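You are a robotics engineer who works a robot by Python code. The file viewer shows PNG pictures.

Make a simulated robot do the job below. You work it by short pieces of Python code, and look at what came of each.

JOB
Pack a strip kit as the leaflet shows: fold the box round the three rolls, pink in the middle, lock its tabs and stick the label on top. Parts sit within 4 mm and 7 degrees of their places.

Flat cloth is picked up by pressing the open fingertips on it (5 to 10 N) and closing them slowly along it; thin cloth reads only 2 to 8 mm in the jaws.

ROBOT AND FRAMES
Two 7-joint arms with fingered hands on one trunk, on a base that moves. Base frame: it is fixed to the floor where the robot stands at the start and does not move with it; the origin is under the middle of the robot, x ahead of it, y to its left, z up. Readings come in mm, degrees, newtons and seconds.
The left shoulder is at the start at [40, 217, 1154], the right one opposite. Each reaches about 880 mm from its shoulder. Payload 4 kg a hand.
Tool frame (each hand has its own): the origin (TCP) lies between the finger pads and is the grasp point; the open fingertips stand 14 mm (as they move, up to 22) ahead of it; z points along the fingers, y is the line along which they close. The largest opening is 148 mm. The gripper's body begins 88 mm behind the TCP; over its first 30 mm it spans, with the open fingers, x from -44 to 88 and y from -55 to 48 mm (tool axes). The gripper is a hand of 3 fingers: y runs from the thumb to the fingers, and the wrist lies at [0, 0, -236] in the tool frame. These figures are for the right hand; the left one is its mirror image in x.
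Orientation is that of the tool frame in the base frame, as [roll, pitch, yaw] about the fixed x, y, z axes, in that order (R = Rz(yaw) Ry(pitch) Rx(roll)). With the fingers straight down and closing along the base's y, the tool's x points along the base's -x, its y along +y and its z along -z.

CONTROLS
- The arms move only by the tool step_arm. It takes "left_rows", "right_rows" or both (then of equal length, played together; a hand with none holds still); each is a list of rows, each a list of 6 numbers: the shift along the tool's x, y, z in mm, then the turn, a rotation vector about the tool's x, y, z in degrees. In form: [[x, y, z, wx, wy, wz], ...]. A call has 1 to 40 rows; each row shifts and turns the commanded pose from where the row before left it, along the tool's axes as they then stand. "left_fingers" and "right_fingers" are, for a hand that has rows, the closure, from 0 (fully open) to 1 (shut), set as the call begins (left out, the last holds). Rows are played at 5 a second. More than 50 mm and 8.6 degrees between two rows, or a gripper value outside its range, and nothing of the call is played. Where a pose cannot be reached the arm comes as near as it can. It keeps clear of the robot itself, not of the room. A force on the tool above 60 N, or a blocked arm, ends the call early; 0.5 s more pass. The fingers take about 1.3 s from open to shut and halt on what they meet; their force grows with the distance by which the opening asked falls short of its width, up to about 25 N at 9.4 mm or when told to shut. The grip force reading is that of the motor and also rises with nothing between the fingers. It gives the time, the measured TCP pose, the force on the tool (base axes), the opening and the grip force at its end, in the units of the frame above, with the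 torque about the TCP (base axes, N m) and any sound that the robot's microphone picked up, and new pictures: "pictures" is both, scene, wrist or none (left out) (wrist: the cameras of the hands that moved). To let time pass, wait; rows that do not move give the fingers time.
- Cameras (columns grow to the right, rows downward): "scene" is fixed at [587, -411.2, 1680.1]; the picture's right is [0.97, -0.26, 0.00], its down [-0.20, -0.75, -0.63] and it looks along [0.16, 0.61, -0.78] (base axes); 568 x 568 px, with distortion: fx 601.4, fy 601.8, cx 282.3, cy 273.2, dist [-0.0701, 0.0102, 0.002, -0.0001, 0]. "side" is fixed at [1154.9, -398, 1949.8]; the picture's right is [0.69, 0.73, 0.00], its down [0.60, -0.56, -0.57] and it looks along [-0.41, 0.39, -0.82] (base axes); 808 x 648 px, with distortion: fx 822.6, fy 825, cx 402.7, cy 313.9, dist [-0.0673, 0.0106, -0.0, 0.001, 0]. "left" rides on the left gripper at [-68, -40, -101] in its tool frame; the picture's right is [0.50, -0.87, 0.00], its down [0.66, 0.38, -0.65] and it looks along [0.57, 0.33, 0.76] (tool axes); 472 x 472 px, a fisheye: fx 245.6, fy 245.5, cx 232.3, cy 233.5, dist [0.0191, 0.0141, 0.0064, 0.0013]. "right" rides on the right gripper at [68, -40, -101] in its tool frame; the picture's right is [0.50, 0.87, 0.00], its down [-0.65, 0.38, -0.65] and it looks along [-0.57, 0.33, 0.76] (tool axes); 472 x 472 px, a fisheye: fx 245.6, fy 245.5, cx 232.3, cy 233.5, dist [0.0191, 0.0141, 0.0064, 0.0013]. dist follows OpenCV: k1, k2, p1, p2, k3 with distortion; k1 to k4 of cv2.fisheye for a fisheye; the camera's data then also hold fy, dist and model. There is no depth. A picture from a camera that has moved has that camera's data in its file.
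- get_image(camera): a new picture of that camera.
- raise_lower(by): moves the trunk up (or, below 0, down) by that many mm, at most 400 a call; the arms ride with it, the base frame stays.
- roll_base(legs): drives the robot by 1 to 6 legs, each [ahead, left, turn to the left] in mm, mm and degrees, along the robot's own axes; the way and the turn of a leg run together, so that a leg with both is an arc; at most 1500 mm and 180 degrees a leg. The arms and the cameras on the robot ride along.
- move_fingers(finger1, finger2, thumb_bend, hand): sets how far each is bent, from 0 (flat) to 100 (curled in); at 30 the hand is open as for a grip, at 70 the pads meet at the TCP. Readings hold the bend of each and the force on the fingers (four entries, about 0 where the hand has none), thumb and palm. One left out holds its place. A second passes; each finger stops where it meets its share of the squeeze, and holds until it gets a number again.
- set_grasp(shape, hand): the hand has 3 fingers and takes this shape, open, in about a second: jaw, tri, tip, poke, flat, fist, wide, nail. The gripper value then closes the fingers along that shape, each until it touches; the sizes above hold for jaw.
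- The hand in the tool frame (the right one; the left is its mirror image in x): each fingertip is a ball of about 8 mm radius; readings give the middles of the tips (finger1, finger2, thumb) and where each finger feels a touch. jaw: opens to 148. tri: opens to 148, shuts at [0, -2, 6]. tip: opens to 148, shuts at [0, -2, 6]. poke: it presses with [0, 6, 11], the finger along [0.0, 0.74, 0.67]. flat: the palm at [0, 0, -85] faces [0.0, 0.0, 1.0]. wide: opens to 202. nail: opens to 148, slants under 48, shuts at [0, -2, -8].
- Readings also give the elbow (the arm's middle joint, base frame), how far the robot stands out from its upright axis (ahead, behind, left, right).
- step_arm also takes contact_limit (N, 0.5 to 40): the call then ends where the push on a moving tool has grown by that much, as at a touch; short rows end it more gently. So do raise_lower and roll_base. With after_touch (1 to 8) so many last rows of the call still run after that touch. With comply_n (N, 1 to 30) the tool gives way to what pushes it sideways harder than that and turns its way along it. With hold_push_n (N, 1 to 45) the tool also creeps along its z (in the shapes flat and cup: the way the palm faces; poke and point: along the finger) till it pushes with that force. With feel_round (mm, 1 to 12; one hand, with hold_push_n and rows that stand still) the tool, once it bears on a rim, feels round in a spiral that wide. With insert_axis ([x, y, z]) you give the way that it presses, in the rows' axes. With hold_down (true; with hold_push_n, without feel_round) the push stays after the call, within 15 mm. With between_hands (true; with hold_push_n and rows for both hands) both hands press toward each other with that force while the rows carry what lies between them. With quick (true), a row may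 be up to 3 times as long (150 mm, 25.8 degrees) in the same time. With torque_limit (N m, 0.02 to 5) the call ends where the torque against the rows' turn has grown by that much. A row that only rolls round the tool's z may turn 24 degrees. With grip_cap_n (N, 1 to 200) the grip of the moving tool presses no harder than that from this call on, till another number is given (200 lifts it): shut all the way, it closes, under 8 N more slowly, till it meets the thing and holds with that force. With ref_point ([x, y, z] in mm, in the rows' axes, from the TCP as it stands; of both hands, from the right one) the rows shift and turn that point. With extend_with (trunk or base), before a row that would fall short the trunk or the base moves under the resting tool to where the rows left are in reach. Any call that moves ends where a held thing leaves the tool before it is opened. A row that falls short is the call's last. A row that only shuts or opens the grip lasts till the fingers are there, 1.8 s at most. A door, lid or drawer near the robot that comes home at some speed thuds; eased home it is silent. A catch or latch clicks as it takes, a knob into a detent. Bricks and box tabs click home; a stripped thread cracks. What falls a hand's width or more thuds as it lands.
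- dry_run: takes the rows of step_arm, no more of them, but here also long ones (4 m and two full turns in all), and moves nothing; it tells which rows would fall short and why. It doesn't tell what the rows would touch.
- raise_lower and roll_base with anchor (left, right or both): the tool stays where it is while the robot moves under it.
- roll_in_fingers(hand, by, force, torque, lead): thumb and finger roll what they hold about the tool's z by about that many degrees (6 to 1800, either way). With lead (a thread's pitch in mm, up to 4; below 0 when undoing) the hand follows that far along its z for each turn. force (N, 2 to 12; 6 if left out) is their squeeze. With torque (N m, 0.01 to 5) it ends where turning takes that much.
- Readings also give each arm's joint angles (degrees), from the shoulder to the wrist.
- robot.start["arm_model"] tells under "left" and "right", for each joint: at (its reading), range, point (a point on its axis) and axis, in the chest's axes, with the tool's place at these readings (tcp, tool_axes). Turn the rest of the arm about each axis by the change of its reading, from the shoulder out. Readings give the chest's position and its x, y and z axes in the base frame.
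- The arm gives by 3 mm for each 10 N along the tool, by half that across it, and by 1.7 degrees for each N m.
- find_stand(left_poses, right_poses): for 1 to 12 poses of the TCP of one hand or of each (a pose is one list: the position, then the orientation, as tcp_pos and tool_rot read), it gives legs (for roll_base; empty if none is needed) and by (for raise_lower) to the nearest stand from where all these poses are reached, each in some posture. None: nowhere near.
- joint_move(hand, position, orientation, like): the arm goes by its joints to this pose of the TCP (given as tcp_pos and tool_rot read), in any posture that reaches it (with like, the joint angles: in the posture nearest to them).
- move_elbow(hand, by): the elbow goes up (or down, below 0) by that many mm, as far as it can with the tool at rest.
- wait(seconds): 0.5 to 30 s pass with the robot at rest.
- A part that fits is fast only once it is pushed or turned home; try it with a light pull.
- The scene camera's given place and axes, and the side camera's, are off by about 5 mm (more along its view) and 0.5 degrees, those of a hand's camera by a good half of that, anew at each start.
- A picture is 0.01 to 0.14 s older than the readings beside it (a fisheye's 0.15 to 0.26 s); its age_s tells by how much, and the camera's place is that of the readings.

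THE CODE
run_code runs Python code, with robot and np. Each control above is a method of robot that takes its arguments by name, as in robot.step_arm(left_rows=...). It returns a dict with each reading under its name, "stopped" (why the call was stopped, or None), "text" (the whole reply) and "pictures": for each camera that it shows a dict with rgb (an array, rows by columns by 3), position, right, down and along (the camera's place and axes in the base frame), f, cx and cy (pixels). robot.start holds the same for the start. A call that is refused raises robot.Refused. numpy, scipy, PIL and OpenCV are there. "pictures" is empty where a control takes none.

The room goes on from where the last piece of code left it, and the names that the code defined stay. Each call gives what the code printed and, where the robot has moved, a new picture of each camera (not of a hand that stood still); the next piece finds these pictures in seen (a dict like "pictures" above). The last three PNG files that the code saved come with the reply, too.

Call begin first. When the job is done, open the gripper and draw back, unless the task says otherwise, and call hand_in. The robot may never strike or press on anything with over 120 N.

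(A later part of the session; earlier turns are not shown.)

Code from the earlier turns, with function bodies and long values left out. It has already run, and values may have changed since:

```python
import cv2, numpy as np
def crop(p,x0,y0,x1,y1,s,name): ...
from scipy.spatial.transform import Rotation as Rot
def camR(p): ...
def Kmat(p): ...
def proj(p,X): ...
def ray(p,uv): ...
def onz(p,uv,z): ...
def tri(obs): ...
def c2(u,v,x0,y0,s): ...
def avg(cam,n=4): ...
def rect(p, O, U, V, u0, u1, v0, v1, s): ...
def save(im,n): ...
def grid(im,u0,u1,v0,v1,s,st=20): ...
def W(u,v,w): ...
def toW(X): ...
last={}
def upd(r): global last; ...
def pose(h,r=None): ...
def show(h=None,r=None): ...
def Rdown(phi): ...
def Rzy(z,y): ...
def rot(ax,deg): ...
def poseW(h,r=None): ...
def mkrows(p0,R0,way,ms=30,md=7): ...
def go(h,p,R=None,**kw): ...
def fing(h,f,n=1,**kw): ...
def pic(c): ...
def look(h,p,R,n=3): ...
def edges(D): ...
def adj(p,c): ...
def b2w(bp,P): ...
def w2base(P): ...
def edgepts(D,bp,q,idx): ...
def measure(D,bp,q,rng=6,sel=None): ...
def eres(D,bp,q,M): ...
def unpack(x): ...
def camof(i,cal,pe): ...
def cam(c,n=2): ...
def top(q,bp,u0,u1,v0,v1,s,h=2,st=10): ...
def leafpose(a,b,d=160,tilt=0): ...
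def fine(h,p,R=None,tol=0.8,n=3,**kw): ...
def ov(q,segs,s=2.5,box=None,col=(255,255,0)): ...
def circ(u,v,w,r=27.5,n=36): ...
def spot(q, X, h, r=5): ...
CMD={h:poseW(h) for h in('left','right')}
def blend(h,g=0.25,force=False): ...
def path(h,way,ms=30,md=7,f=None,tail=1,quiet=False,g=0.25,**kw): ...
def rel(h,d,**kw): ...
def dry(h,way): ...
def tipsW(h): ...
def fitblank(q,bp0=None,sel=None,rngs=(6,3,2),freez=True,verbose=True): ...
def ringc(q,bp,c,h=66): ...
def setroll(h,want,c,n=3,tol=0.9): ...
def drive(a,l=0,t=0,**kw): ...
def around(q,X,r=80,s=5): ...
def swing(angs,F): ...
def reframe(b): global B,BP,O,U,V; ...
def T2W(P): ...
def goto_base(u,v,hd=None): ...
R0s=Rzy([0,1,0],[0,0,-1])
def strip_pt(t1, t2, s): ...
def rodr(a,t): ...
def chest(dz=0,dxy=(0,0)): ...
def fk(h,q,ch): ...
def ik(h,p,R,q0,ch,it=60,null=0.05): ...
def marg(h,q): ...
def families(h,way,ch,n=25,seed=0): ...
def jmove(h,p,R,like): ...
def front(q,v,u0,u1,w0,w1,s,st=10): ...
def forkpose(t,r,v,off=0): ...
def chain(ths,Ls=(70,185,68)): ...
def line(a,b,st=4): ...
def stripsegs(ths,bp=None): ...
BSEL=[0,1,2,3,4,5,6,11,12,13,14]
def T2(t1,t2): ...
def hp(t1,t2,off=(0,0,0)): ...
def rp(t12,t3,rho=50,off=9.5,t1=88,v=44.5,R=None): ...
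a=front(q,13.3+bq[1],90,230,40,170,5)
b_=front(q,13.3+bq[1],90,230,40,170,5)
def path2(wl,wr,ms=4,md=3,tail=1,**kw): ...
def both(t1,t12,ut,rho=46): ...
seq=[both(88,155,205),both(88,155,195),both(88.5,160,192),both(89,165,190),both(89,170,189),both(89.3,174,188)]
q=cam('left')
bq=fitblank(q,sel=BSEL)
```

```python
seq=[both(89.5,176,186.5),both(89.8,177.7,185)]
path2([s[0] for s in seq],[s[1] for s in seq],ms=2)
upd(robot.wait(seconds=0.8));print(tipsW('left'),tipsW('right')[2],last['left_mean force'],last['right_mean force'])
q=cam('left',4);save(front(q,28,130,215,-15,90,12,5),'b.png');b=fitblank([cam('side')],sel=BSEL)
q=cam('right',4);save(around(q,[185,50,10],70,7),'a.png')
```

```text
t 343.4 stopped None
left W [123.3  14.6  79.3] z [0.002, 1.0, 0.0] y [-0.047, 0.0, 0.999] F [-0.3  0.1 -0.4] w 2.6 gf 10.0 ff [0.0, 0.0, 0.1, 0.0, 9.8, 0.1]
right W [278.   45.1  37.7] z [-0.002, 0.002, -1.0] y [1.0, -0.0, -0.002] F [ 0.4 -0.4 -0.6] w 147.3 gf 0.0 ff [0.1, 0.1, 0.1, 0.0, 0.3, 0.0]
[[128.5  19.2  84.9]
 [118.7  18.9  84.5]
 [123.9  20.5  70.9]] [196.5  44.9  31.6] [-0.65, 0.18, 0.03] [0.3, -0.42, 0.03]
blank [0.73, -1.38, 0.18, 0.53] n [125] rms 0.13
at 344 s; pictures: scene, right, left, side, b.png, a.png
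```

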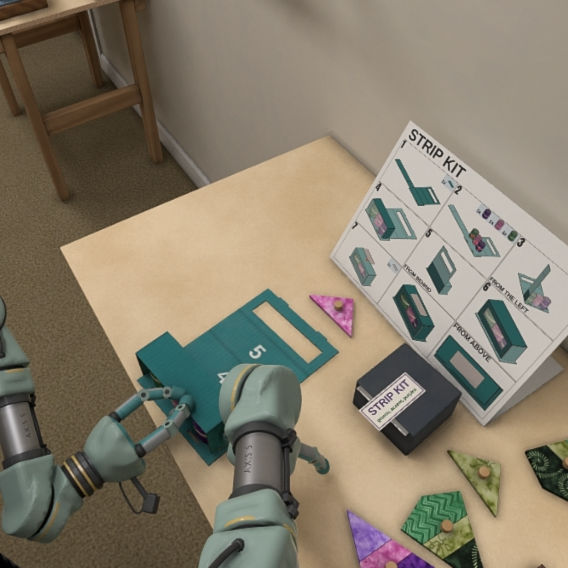

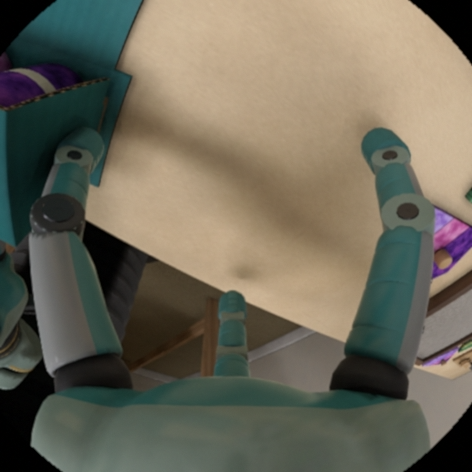

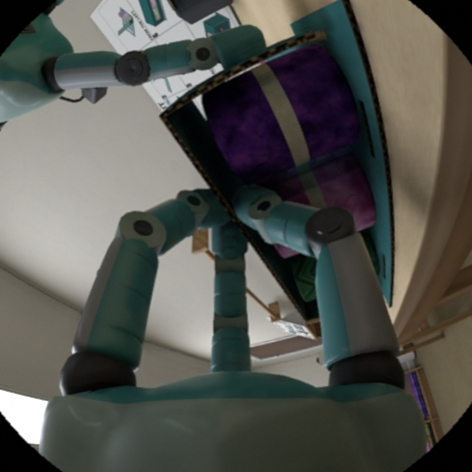

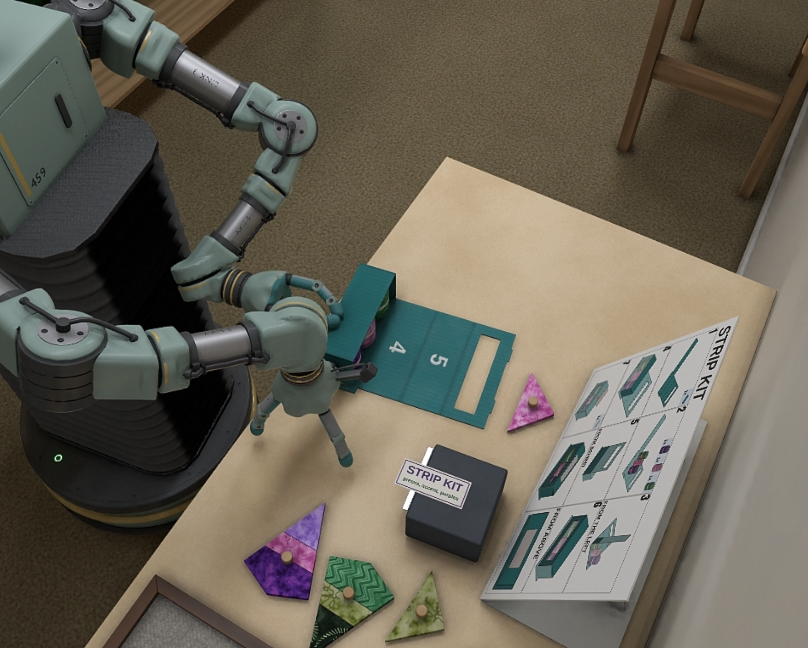

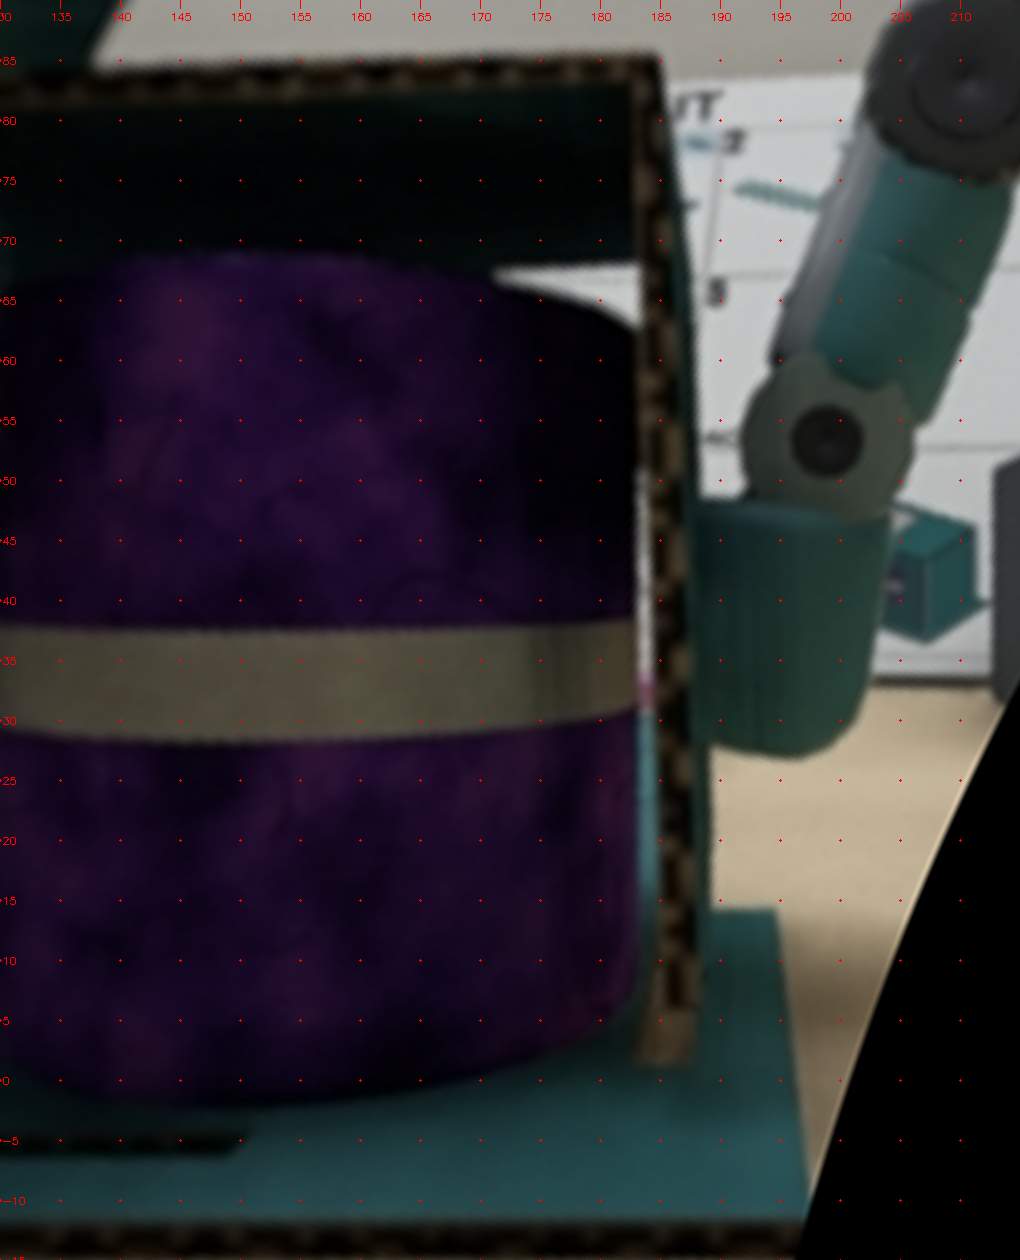

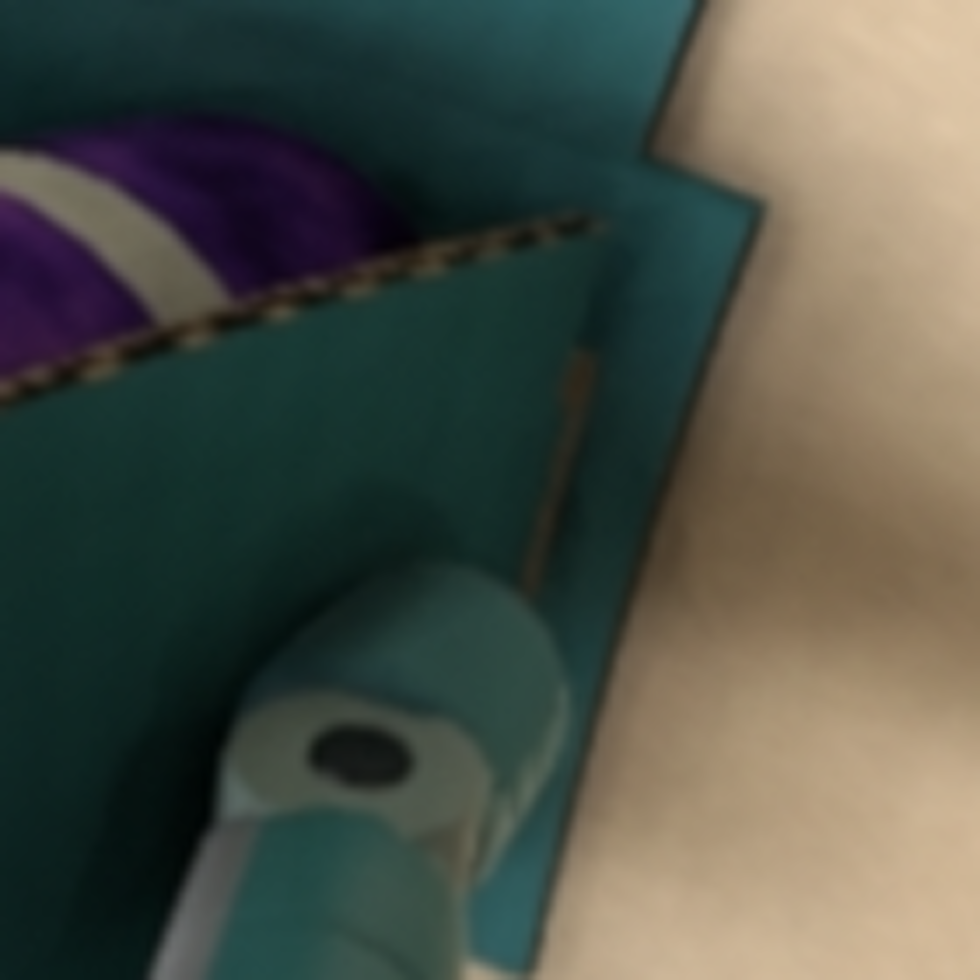

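```python
def both_rel(dl,dr,rl=0,**kw):
    return path2([(CMD['left'][0]+np.array(dl,float),rot([0,1,0],rl)@CMD['left'][1])],[(CMD['right'][0]+np.array(dr,float),CMD['right'][1])],**kw)
def tabview():
    upd(robot.wait(seconds=0.8));print(last['left_mean force'],last['right_mean force'],last['right_finger forces'])
    q=cam('left',4);a=front(q,28,160,210,-15,90,9,5)
    q=cam('right',4);b_=around(q,[185,50,10],52,9)
    n=min(len(a),len(b_));save(np.hstack([a[-n:],b_[-n:]]),'a.png')
both_rel([0,0,-2],[-1.3,0,-3],0.9,ms=1);tabview()
```

```text
t 345.3 stopped None
left W [123.4  14.4  77.7] z [0.002, 1.0, -0.005] y [-0.031, 0.005, 0.999] F [-0.6 -0.3 -0.6] w 2.6 gf 9.4 ff [0.0, 0.1, 0.0, 0.0, 9.8, 0.0]
right W [277.6  44.4  36.6] z [-0.002, 0.002, -1.0] y [1.0, -0.0, -0.002] F [ 0.1 -0.8 -0.1] w 147.3 gf 0.1 ff [0.0, 0.0, 0.0, 0.0, 0.4, 0.0]
[-0.43, 0.43, -0.06] [-0.17, -0.19, 0.16] [0.0, 0.0, 0.0, 0.1, 0.4, 0.0]
at 346 s; pictures: scene, right, side, a.png
```

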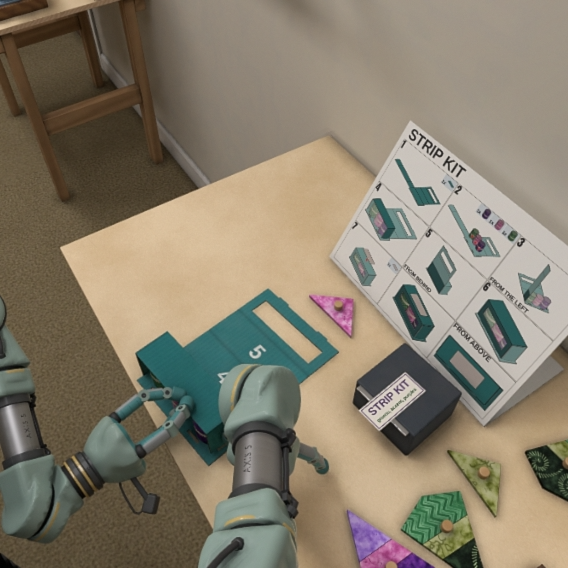

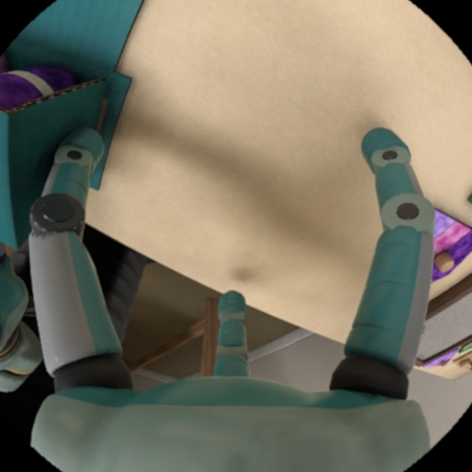

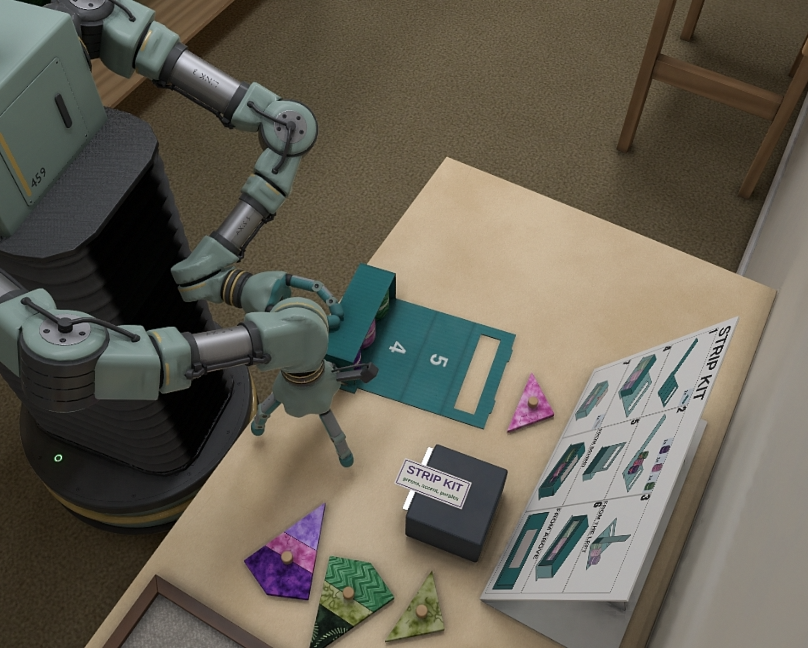

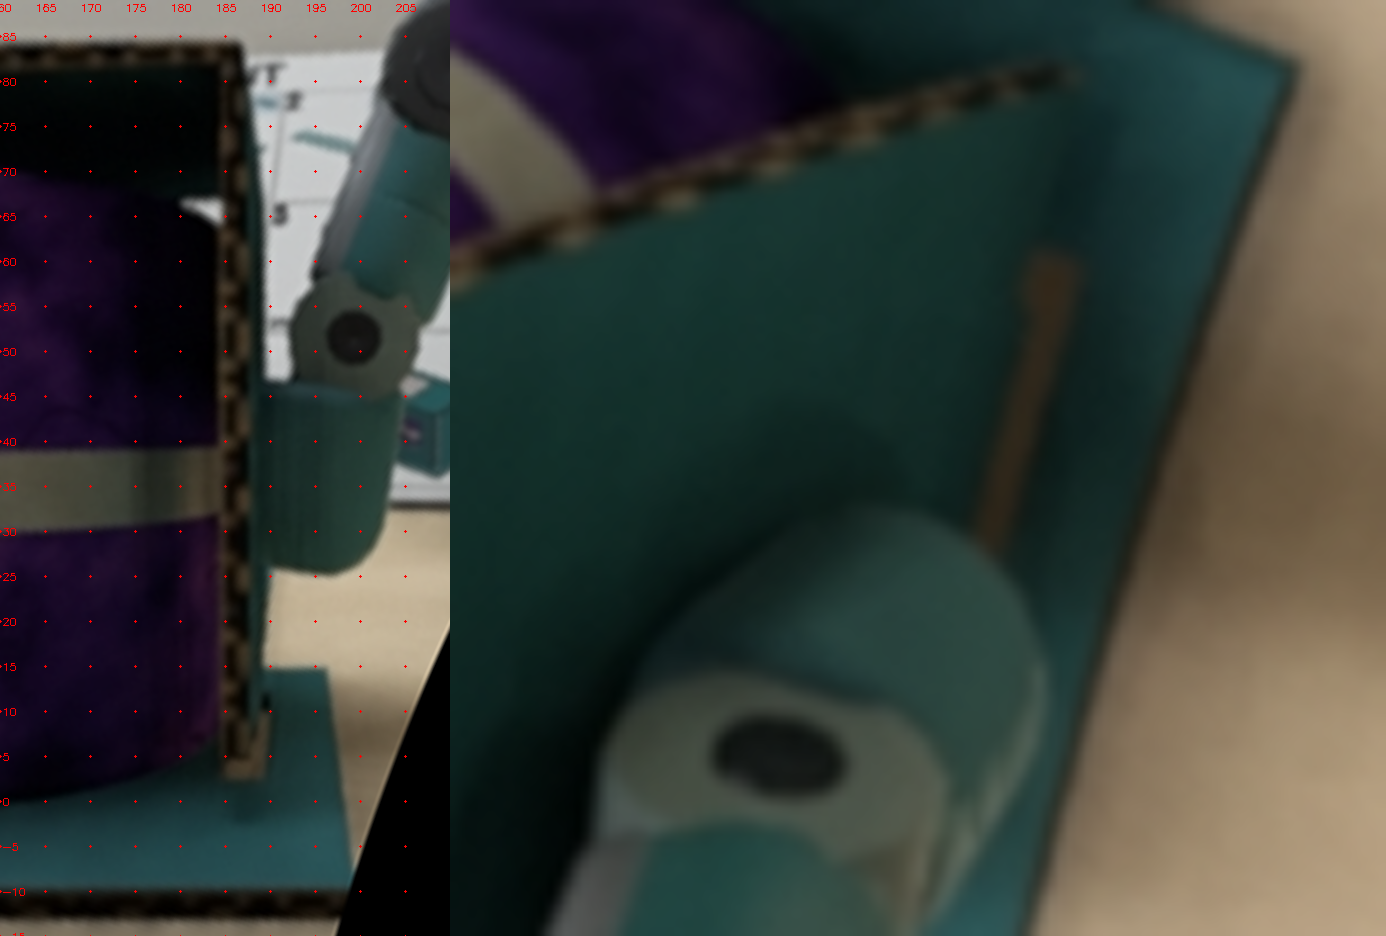

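```python
r=both_rel([0,0,-4.5],[0,0,-6],1.5,ms=0.7,contact_limit=4);print([l for l in r['text'].split('\n') if not l.startswith(('left_','right_'))]);tabview()
```

```text
t 348.3 stopped None
left W [123.2  13.5  73.8] z [0.0, 1.0, 0.002] y [-0.003, -0.002, 1.0] F [ 0.6 -1.2  0.9] w 2.6 gf 10.1 ff [0.1, 0.0, 0.0, 0.0, 9.2, 0.0]
right W [276.1  43.4  28.9] z [-0.002, 0.002, -1.0] y [1.0, -0.0, -0.002] F [ 0.   0.  -0.4] w 147.3 gf 0.1 ff [0.0, 0.0, 0.1, 0.0, 0.3, 0.0]
  >> heard: click, click
['time: 348.3', "left joints allow a turn about the tool's z of: [80.0, -300.0]", "right joints allow a turn about the tool's z of: [260.0, -100.0]", 'trunk travel left (down, up): [-325.0, 180.0]', 'robot x, y, heading: [49.8, -223.7, 26.3]', 'stands out: [680.0, 276.0, 305.0, 417.0]', 'chest position: [54.8, -221.6, 1153.8]', 'chest axes: [[0.8946, 0.4468, -0.0048], [-0.4468, 0.8946, 0.0008], [0.0047, 0.0014, 1.0]]', 'heard: click, click']
[0.46, -0.34, 1.49] [0.14, -0.4, 0.22] [0.1, 0.0, 0.0, 0.1, 0.4, 0.0]
at 349 s; pictures: scene, right, left, side, a.png
```

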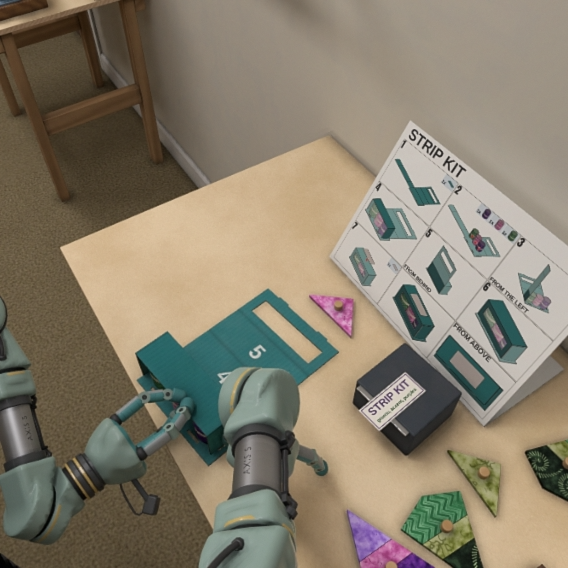

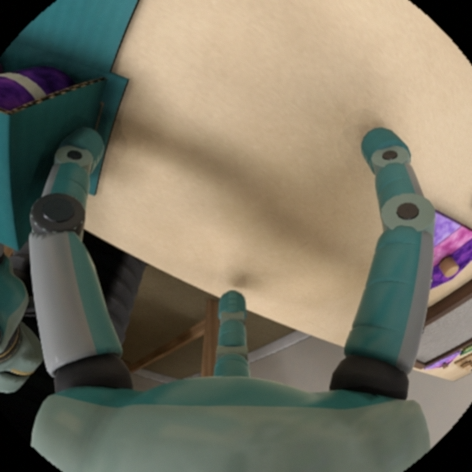

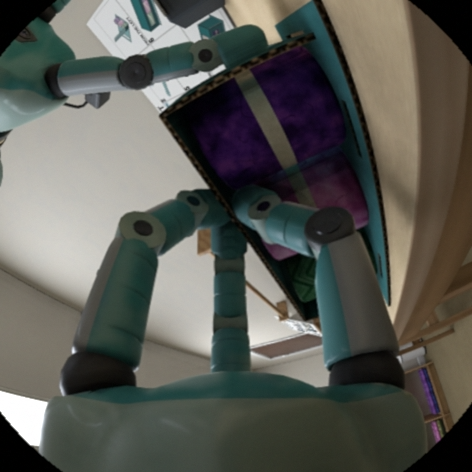

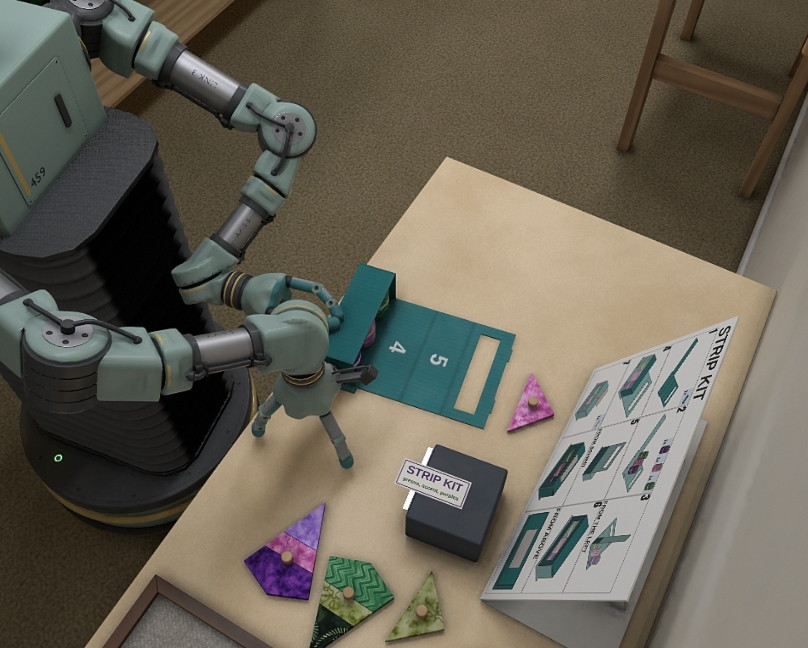

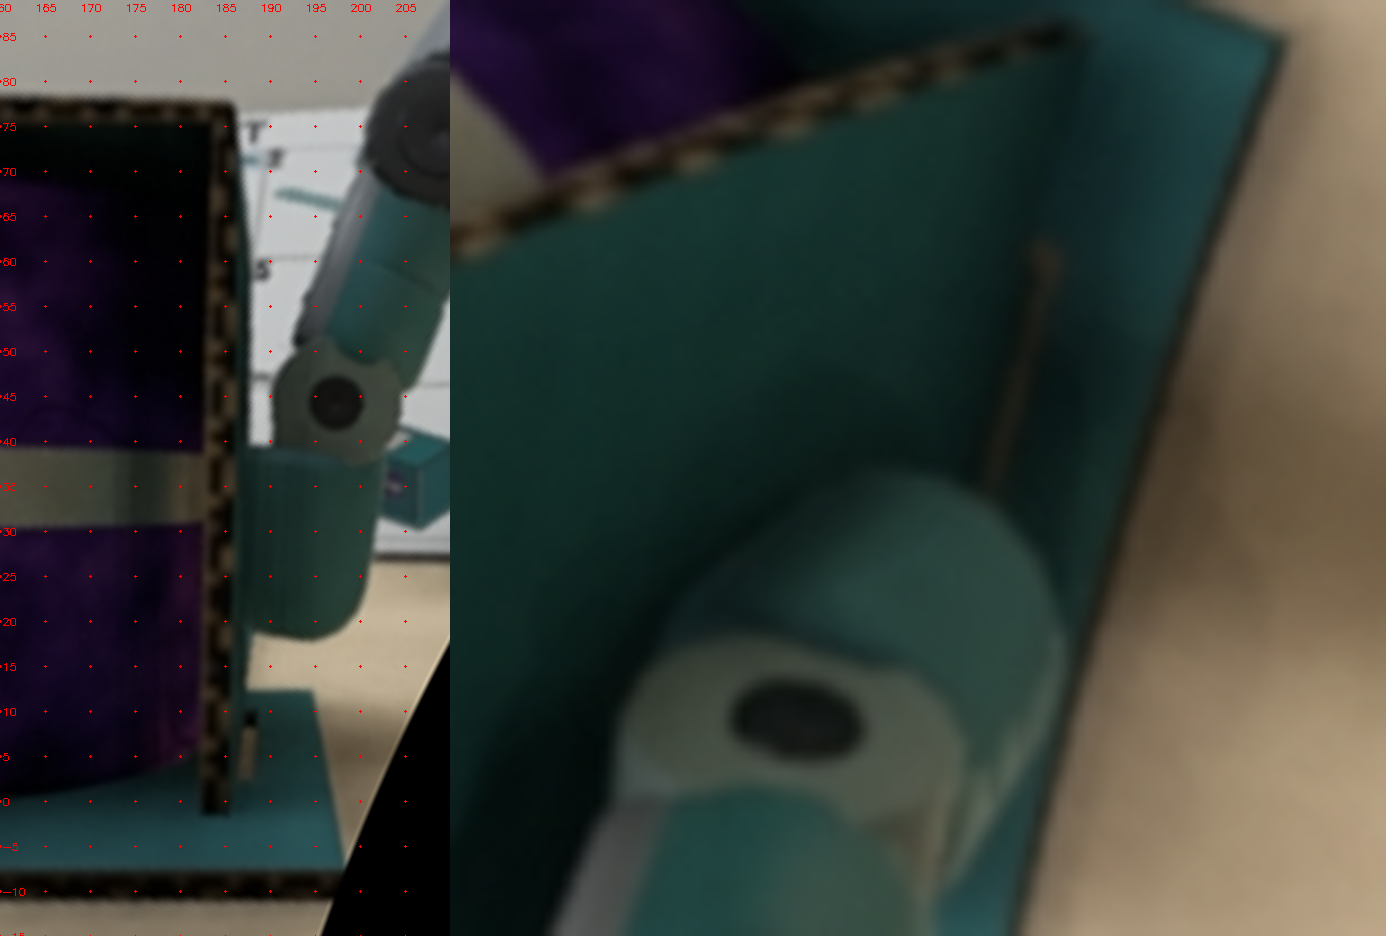

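```python
rel('left',[0,0,-1],ms=0.5,contact_limit=4,g=0)
upd(robot.wait(seconds=0.8));print(last['left_mean force'])
path('right',[(CMD['right'][0]+[8,0,0],None)],ms=2)
rel('left',[0,0,1.2],ms=0.5,g=0)
tabview()
```

```text
t 349.9 stopped None
left W [122.5  13.7  73.5] z [0.002, 1.0, 0.002] y [-0.003, -0.002, 1.0] F [ 0.4 -0.9  3.1] w 2.4 gf 9.8 ff [0.0, 0.1, 0.1, 0.1, 8.2, 0.0]
[0.23, -1.13, 4.13]
t 351.8 stopped None
right W [283.9  43.3  30.1] z [-0.002, 0.003, -1.0] y [1.0, -0.0, -0.002] F [-0.5  0.4 -1.1] w 147.4 gf 0.0 ff [0.0, 0.1, 0.1, 0.1, 0.0, 0.0]
t 352.7 stopped None
left W [122.5  13.7  73.4] z [-0.002, 1.0, 0.003] y [-0.003, -0.003, 1.0] F [-0.6 -1.   2.7] w 2.4 gf 10.2 ff [0.1, 0.1, 0.1, 0.0, 8.6, 0.0]
[-1.28, 0.42, 2.89] [0.09, 0.32, -0.21] [0.0, 0.0, 0.0, 0.1, 0.0, 0.0]
at 354 s; pictures: scene, right, side, a.png
```

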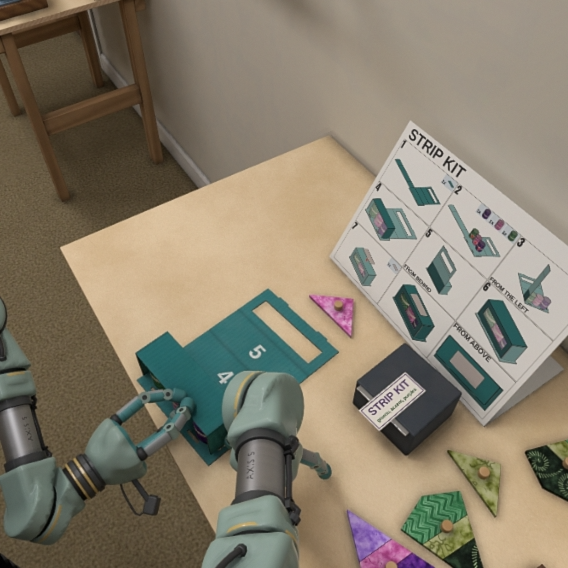

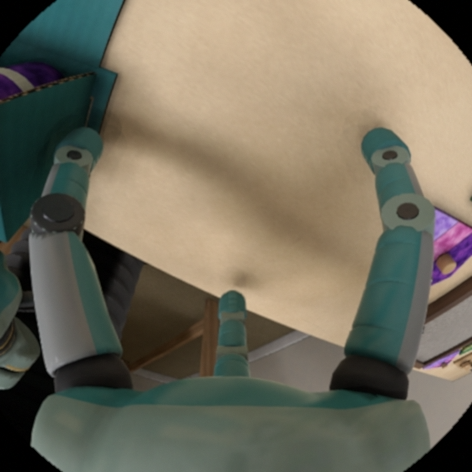

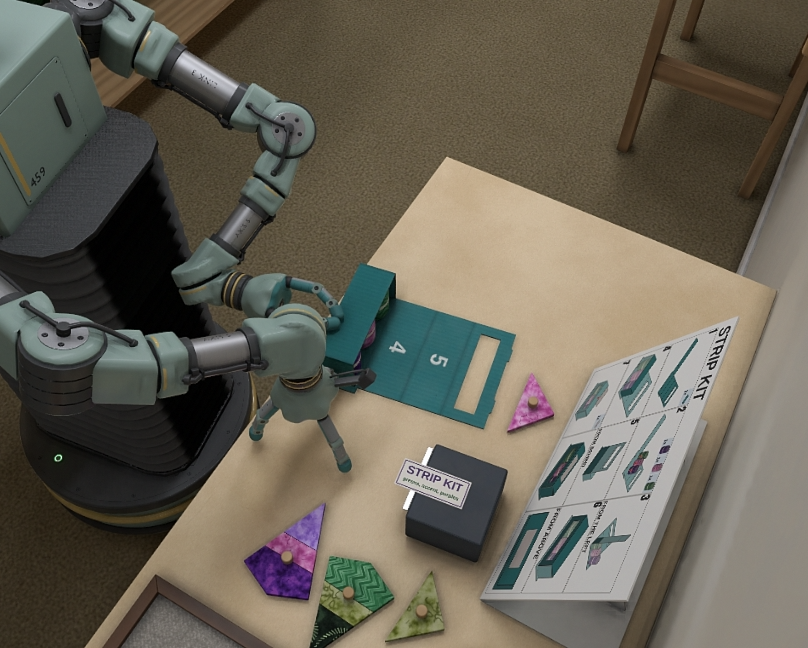

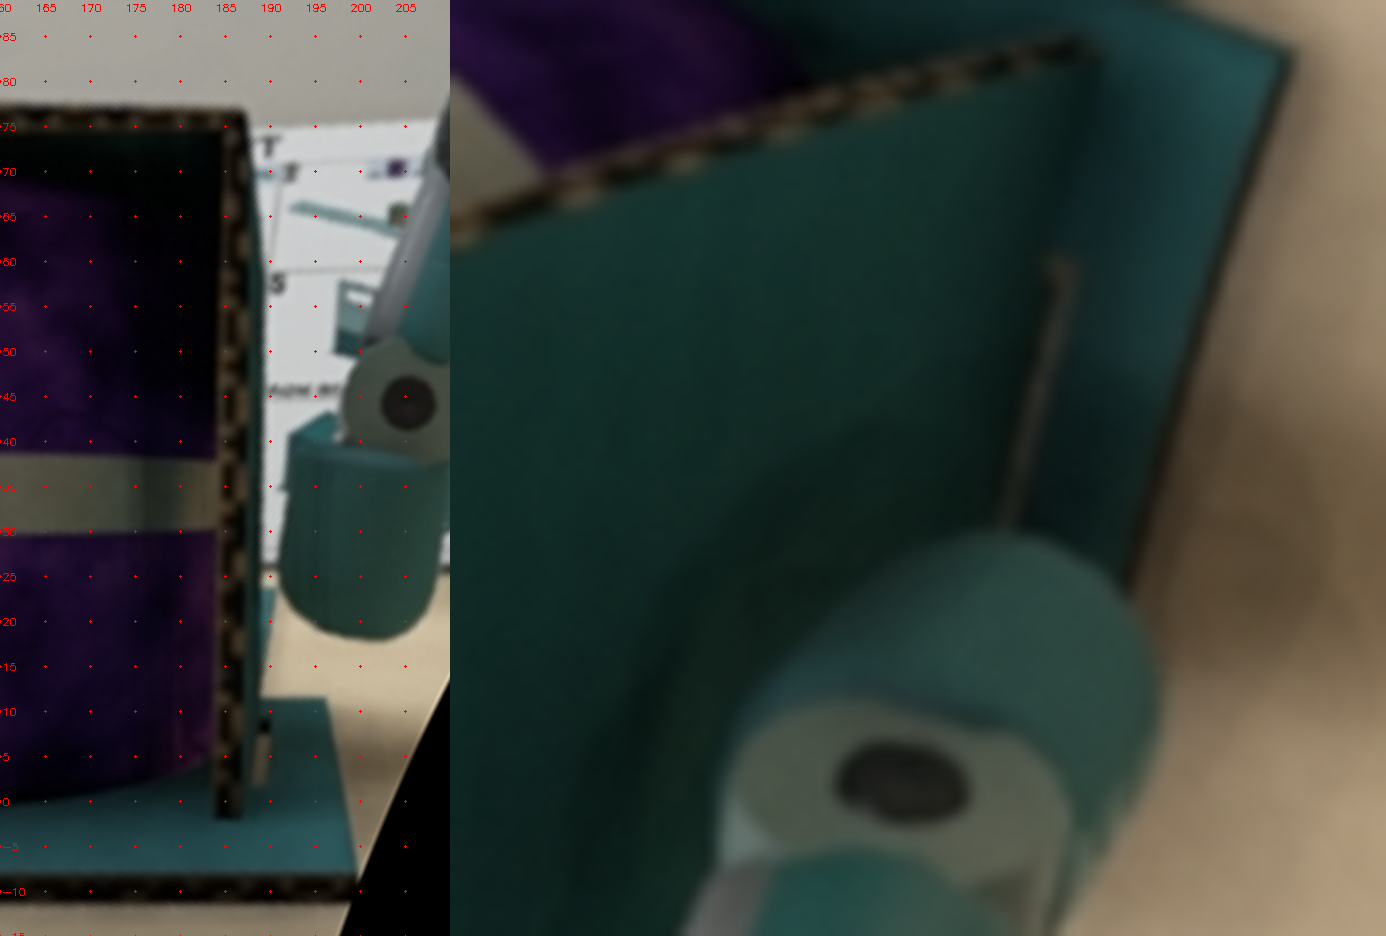

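```python
rel('left',[0,0,0.7],g=0,quiet=True)
fing('left',0.88,n=3);show('left');print(last['left_fingertips'])
upd(robot.wait(seconds=0.8));q=cam('left',2);a=front(q,12,-20,215,-15,100,6,5)
rel('left',[0,-15,0],ms=3,quiet=True);rel('left',[0,-60,0],ms=10)
path('right',[(CMD['right'][0]+[30,0,10],None),([330,60,150],None)],ms=15)
go('left',[60,-70,75],ms=20,f=0.3)
upd(robot.wait(seconds=0.8));q=cam('left',2);b_=front(q,12,-20,215,-15,100,6,5)
save(np.vstack([a,b_]),'a.png');b=fitblank([cam('side'),cam('right')],sel=BSEL)
```

```text
t 355.6 stopped None
left W [122.8  13.1  73.7] z [0.002, 1.0, 0.002] y [-0.003, -0.002, 1.0] F [0.5 0.2 0. ] w 17.0 gf 0.0 ff [0.0, 0.0, 0.0, 0.0, 0.0, 0.0]
[[-14.5, 9.2, 5.7], [14.2, 8.2, 6.2], [0.4, -17.5, 5.2]]
t 359.3 stopped None
left W [123.1 -61.   75.3] z [-0.001, 1.0, 0.0] y [-0.002, -0.0, 1.0] F [0.1 0.5 0.4] w 17.0 gf 0.0 ff [0.0, 0.0, 0.0, 0.1, 0.0, 0.0]
t 361.9 stopped None
right W [330.7  58.4 149.2] z [-0.002, 0.003, -1.0] y [1.0, -0.0, -0.002] F [-0.4  1.1  0.4] w 147.4 gf 0.1 ff [0.1, 0.0, 0.0, 0.0, 0.0, 0.0]
t 363.2 stopped None
left W [ 61.5 -71.9  75.4] z [0.004, 1.0, 0.002] y [-0.003, -0.002, 1.0] F [ 0.   0.4 -0.2] w 102.5 gf 0.1 ff [0.0, 0.1, 0.0, 0.1, 0.0, 0.0]
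blank [1.07, -1.65, 0.29, 0.24] n [125, 21] rms 0.22
at 364 s; pictures: scene, right, left, side, a.png
```

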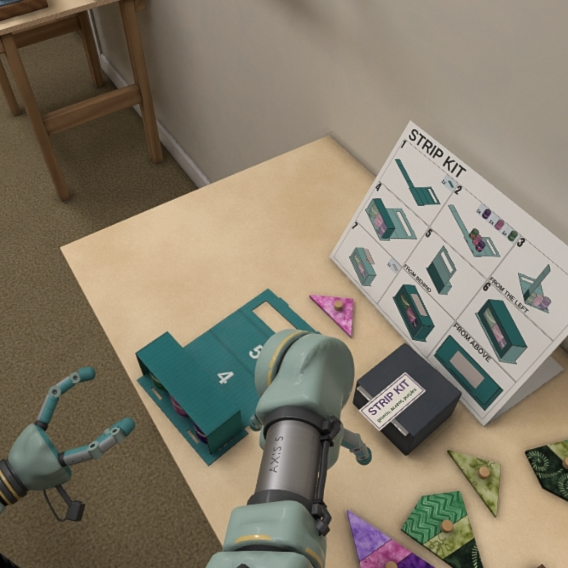

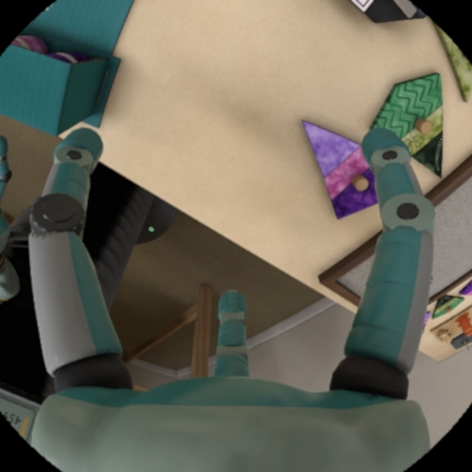

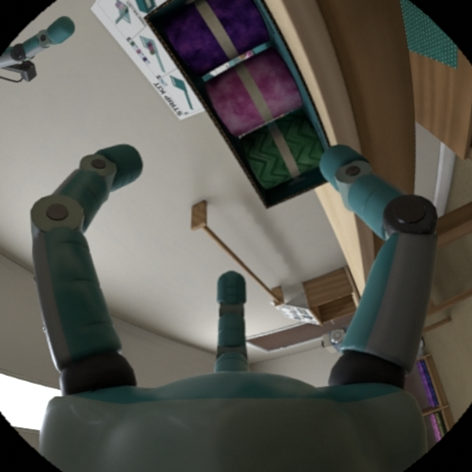

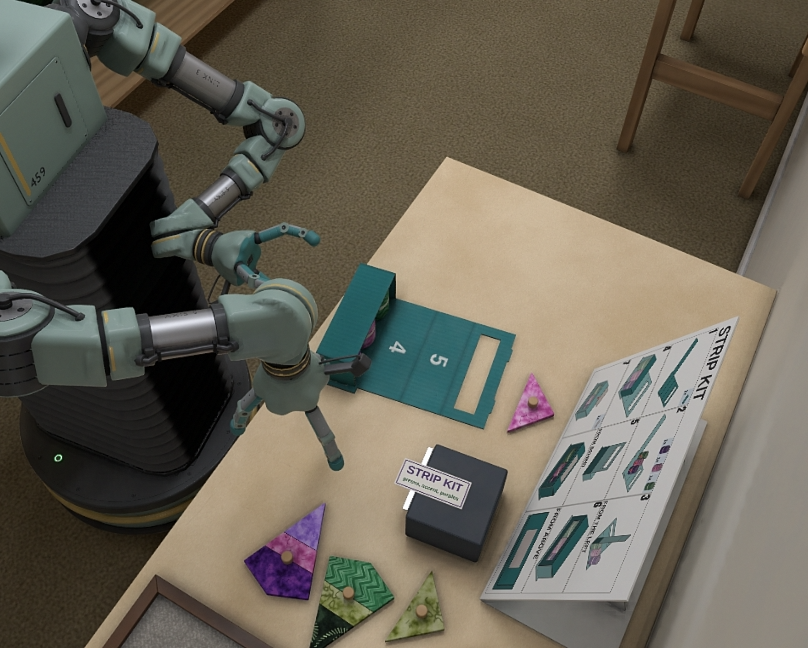

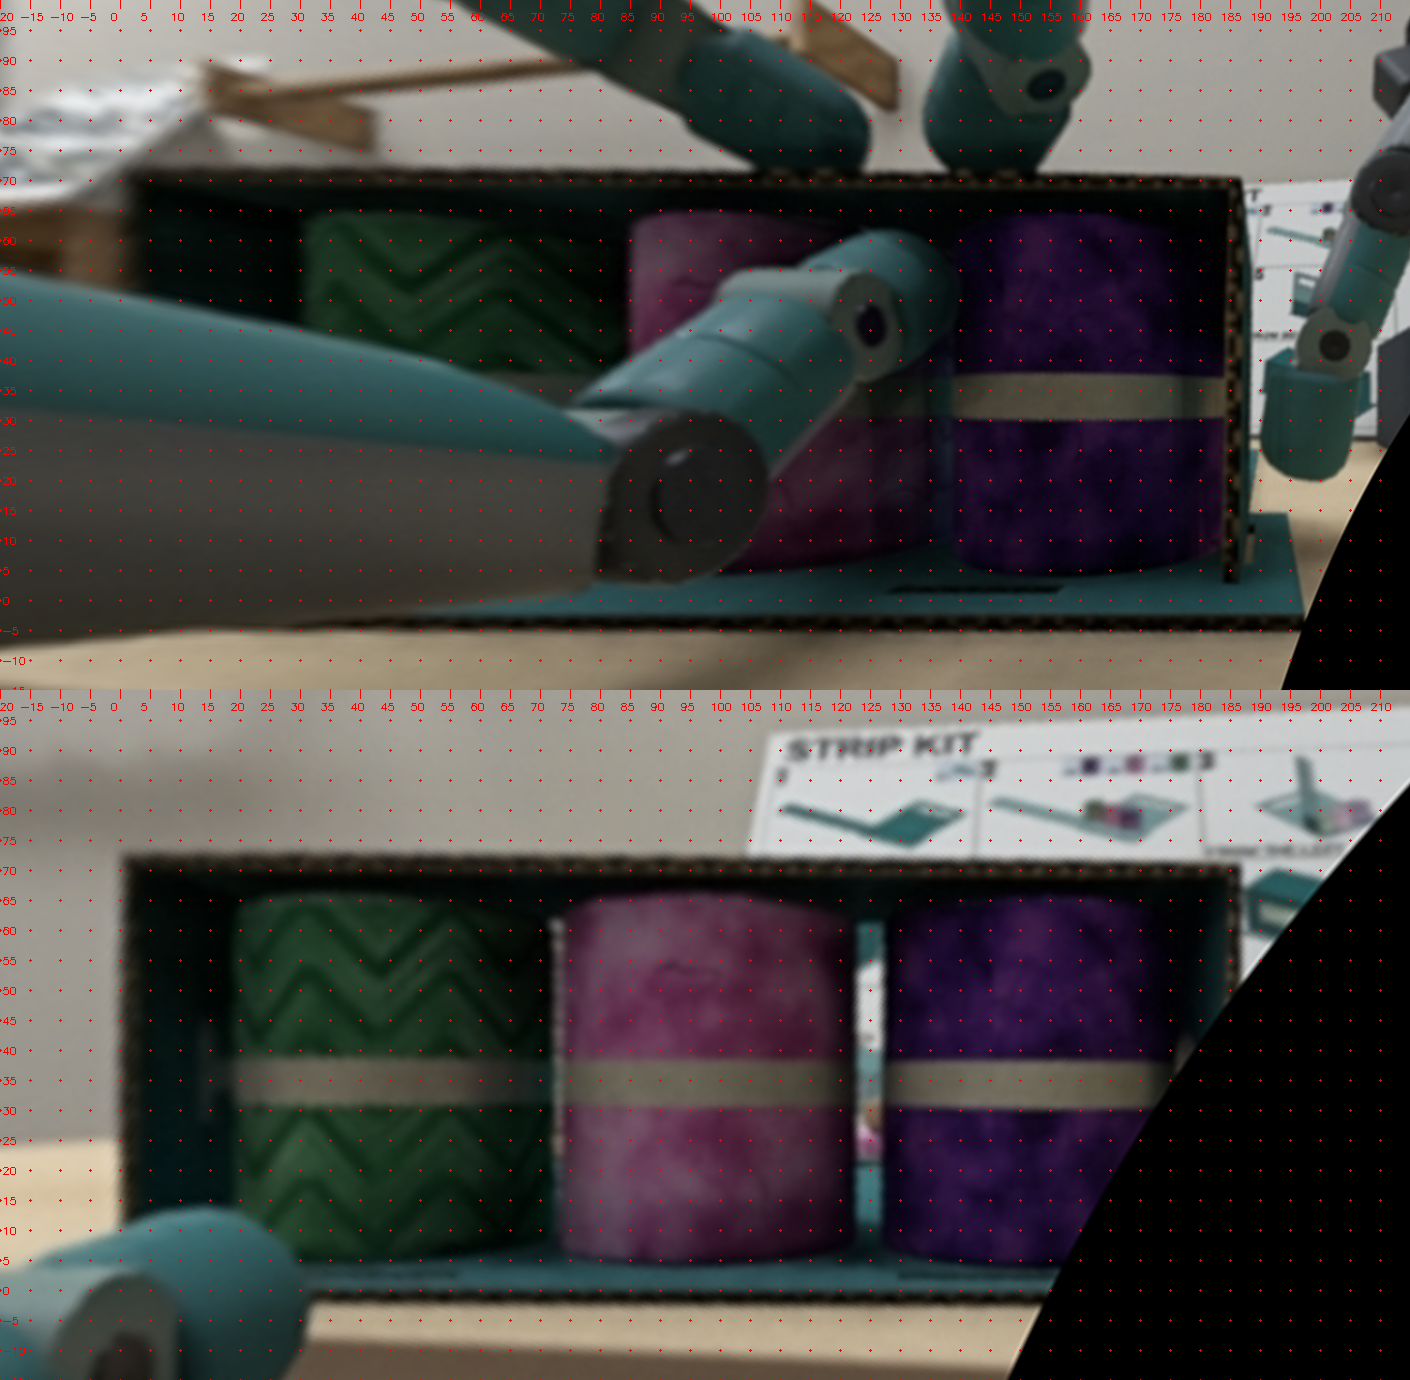

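```python
Rv=rot([1,0,0],-5)@rot([0,1,0],59)@R0s
go('left',[92,-70,90],rot([0,1,0],120)@R0s,f=0.0)
go('left',[92,-35,60],Rv)
upd(robot.wait(seconds=0.8));q=cam('left',3);bq=fitblank(q,b,sel=[0,1,2,6])
sg=[b2w(bq,circ(u,44.6,2.6)) for u in (32.3,92.5,152.7)]+[b2w(bq,line([0,0,2],[196,0,2]))]
save(ov(q,sg,5,(90,30,380,230)),'a.png')
save(top(q,bq,-10,205,-10,70,7,h=2.6,st=5),'b.png')
```

```text
t 366.4 stopped None
left W [ 90.8 -70.1  88.9] z [-0.001, 1.0, -0.003] y [-0.867, 0.001, 0.498] F [ 0.3 -0.  -0.5] w 147.6 gf 0.1 ff [0.0, 0.0, 0.0, 0.1, 0.0, 0.0]
t 368.7 stopped None
left W [ 91.7 -34.   59.8] z [0.003, 0.996, -0.085] y [-0.857, -0.041, -0.514] F [-1.2  0.3  0. ] w 147.6 gf 0.0 ff [0.1, 0.1, 0.0, 0.1, 0.1, 0.0]
blank [1.62, -1.79, 0.34, 0.69] n [38] rms 0.42
at 369 s; pictures: scene, left, side, a.png, b.png
```

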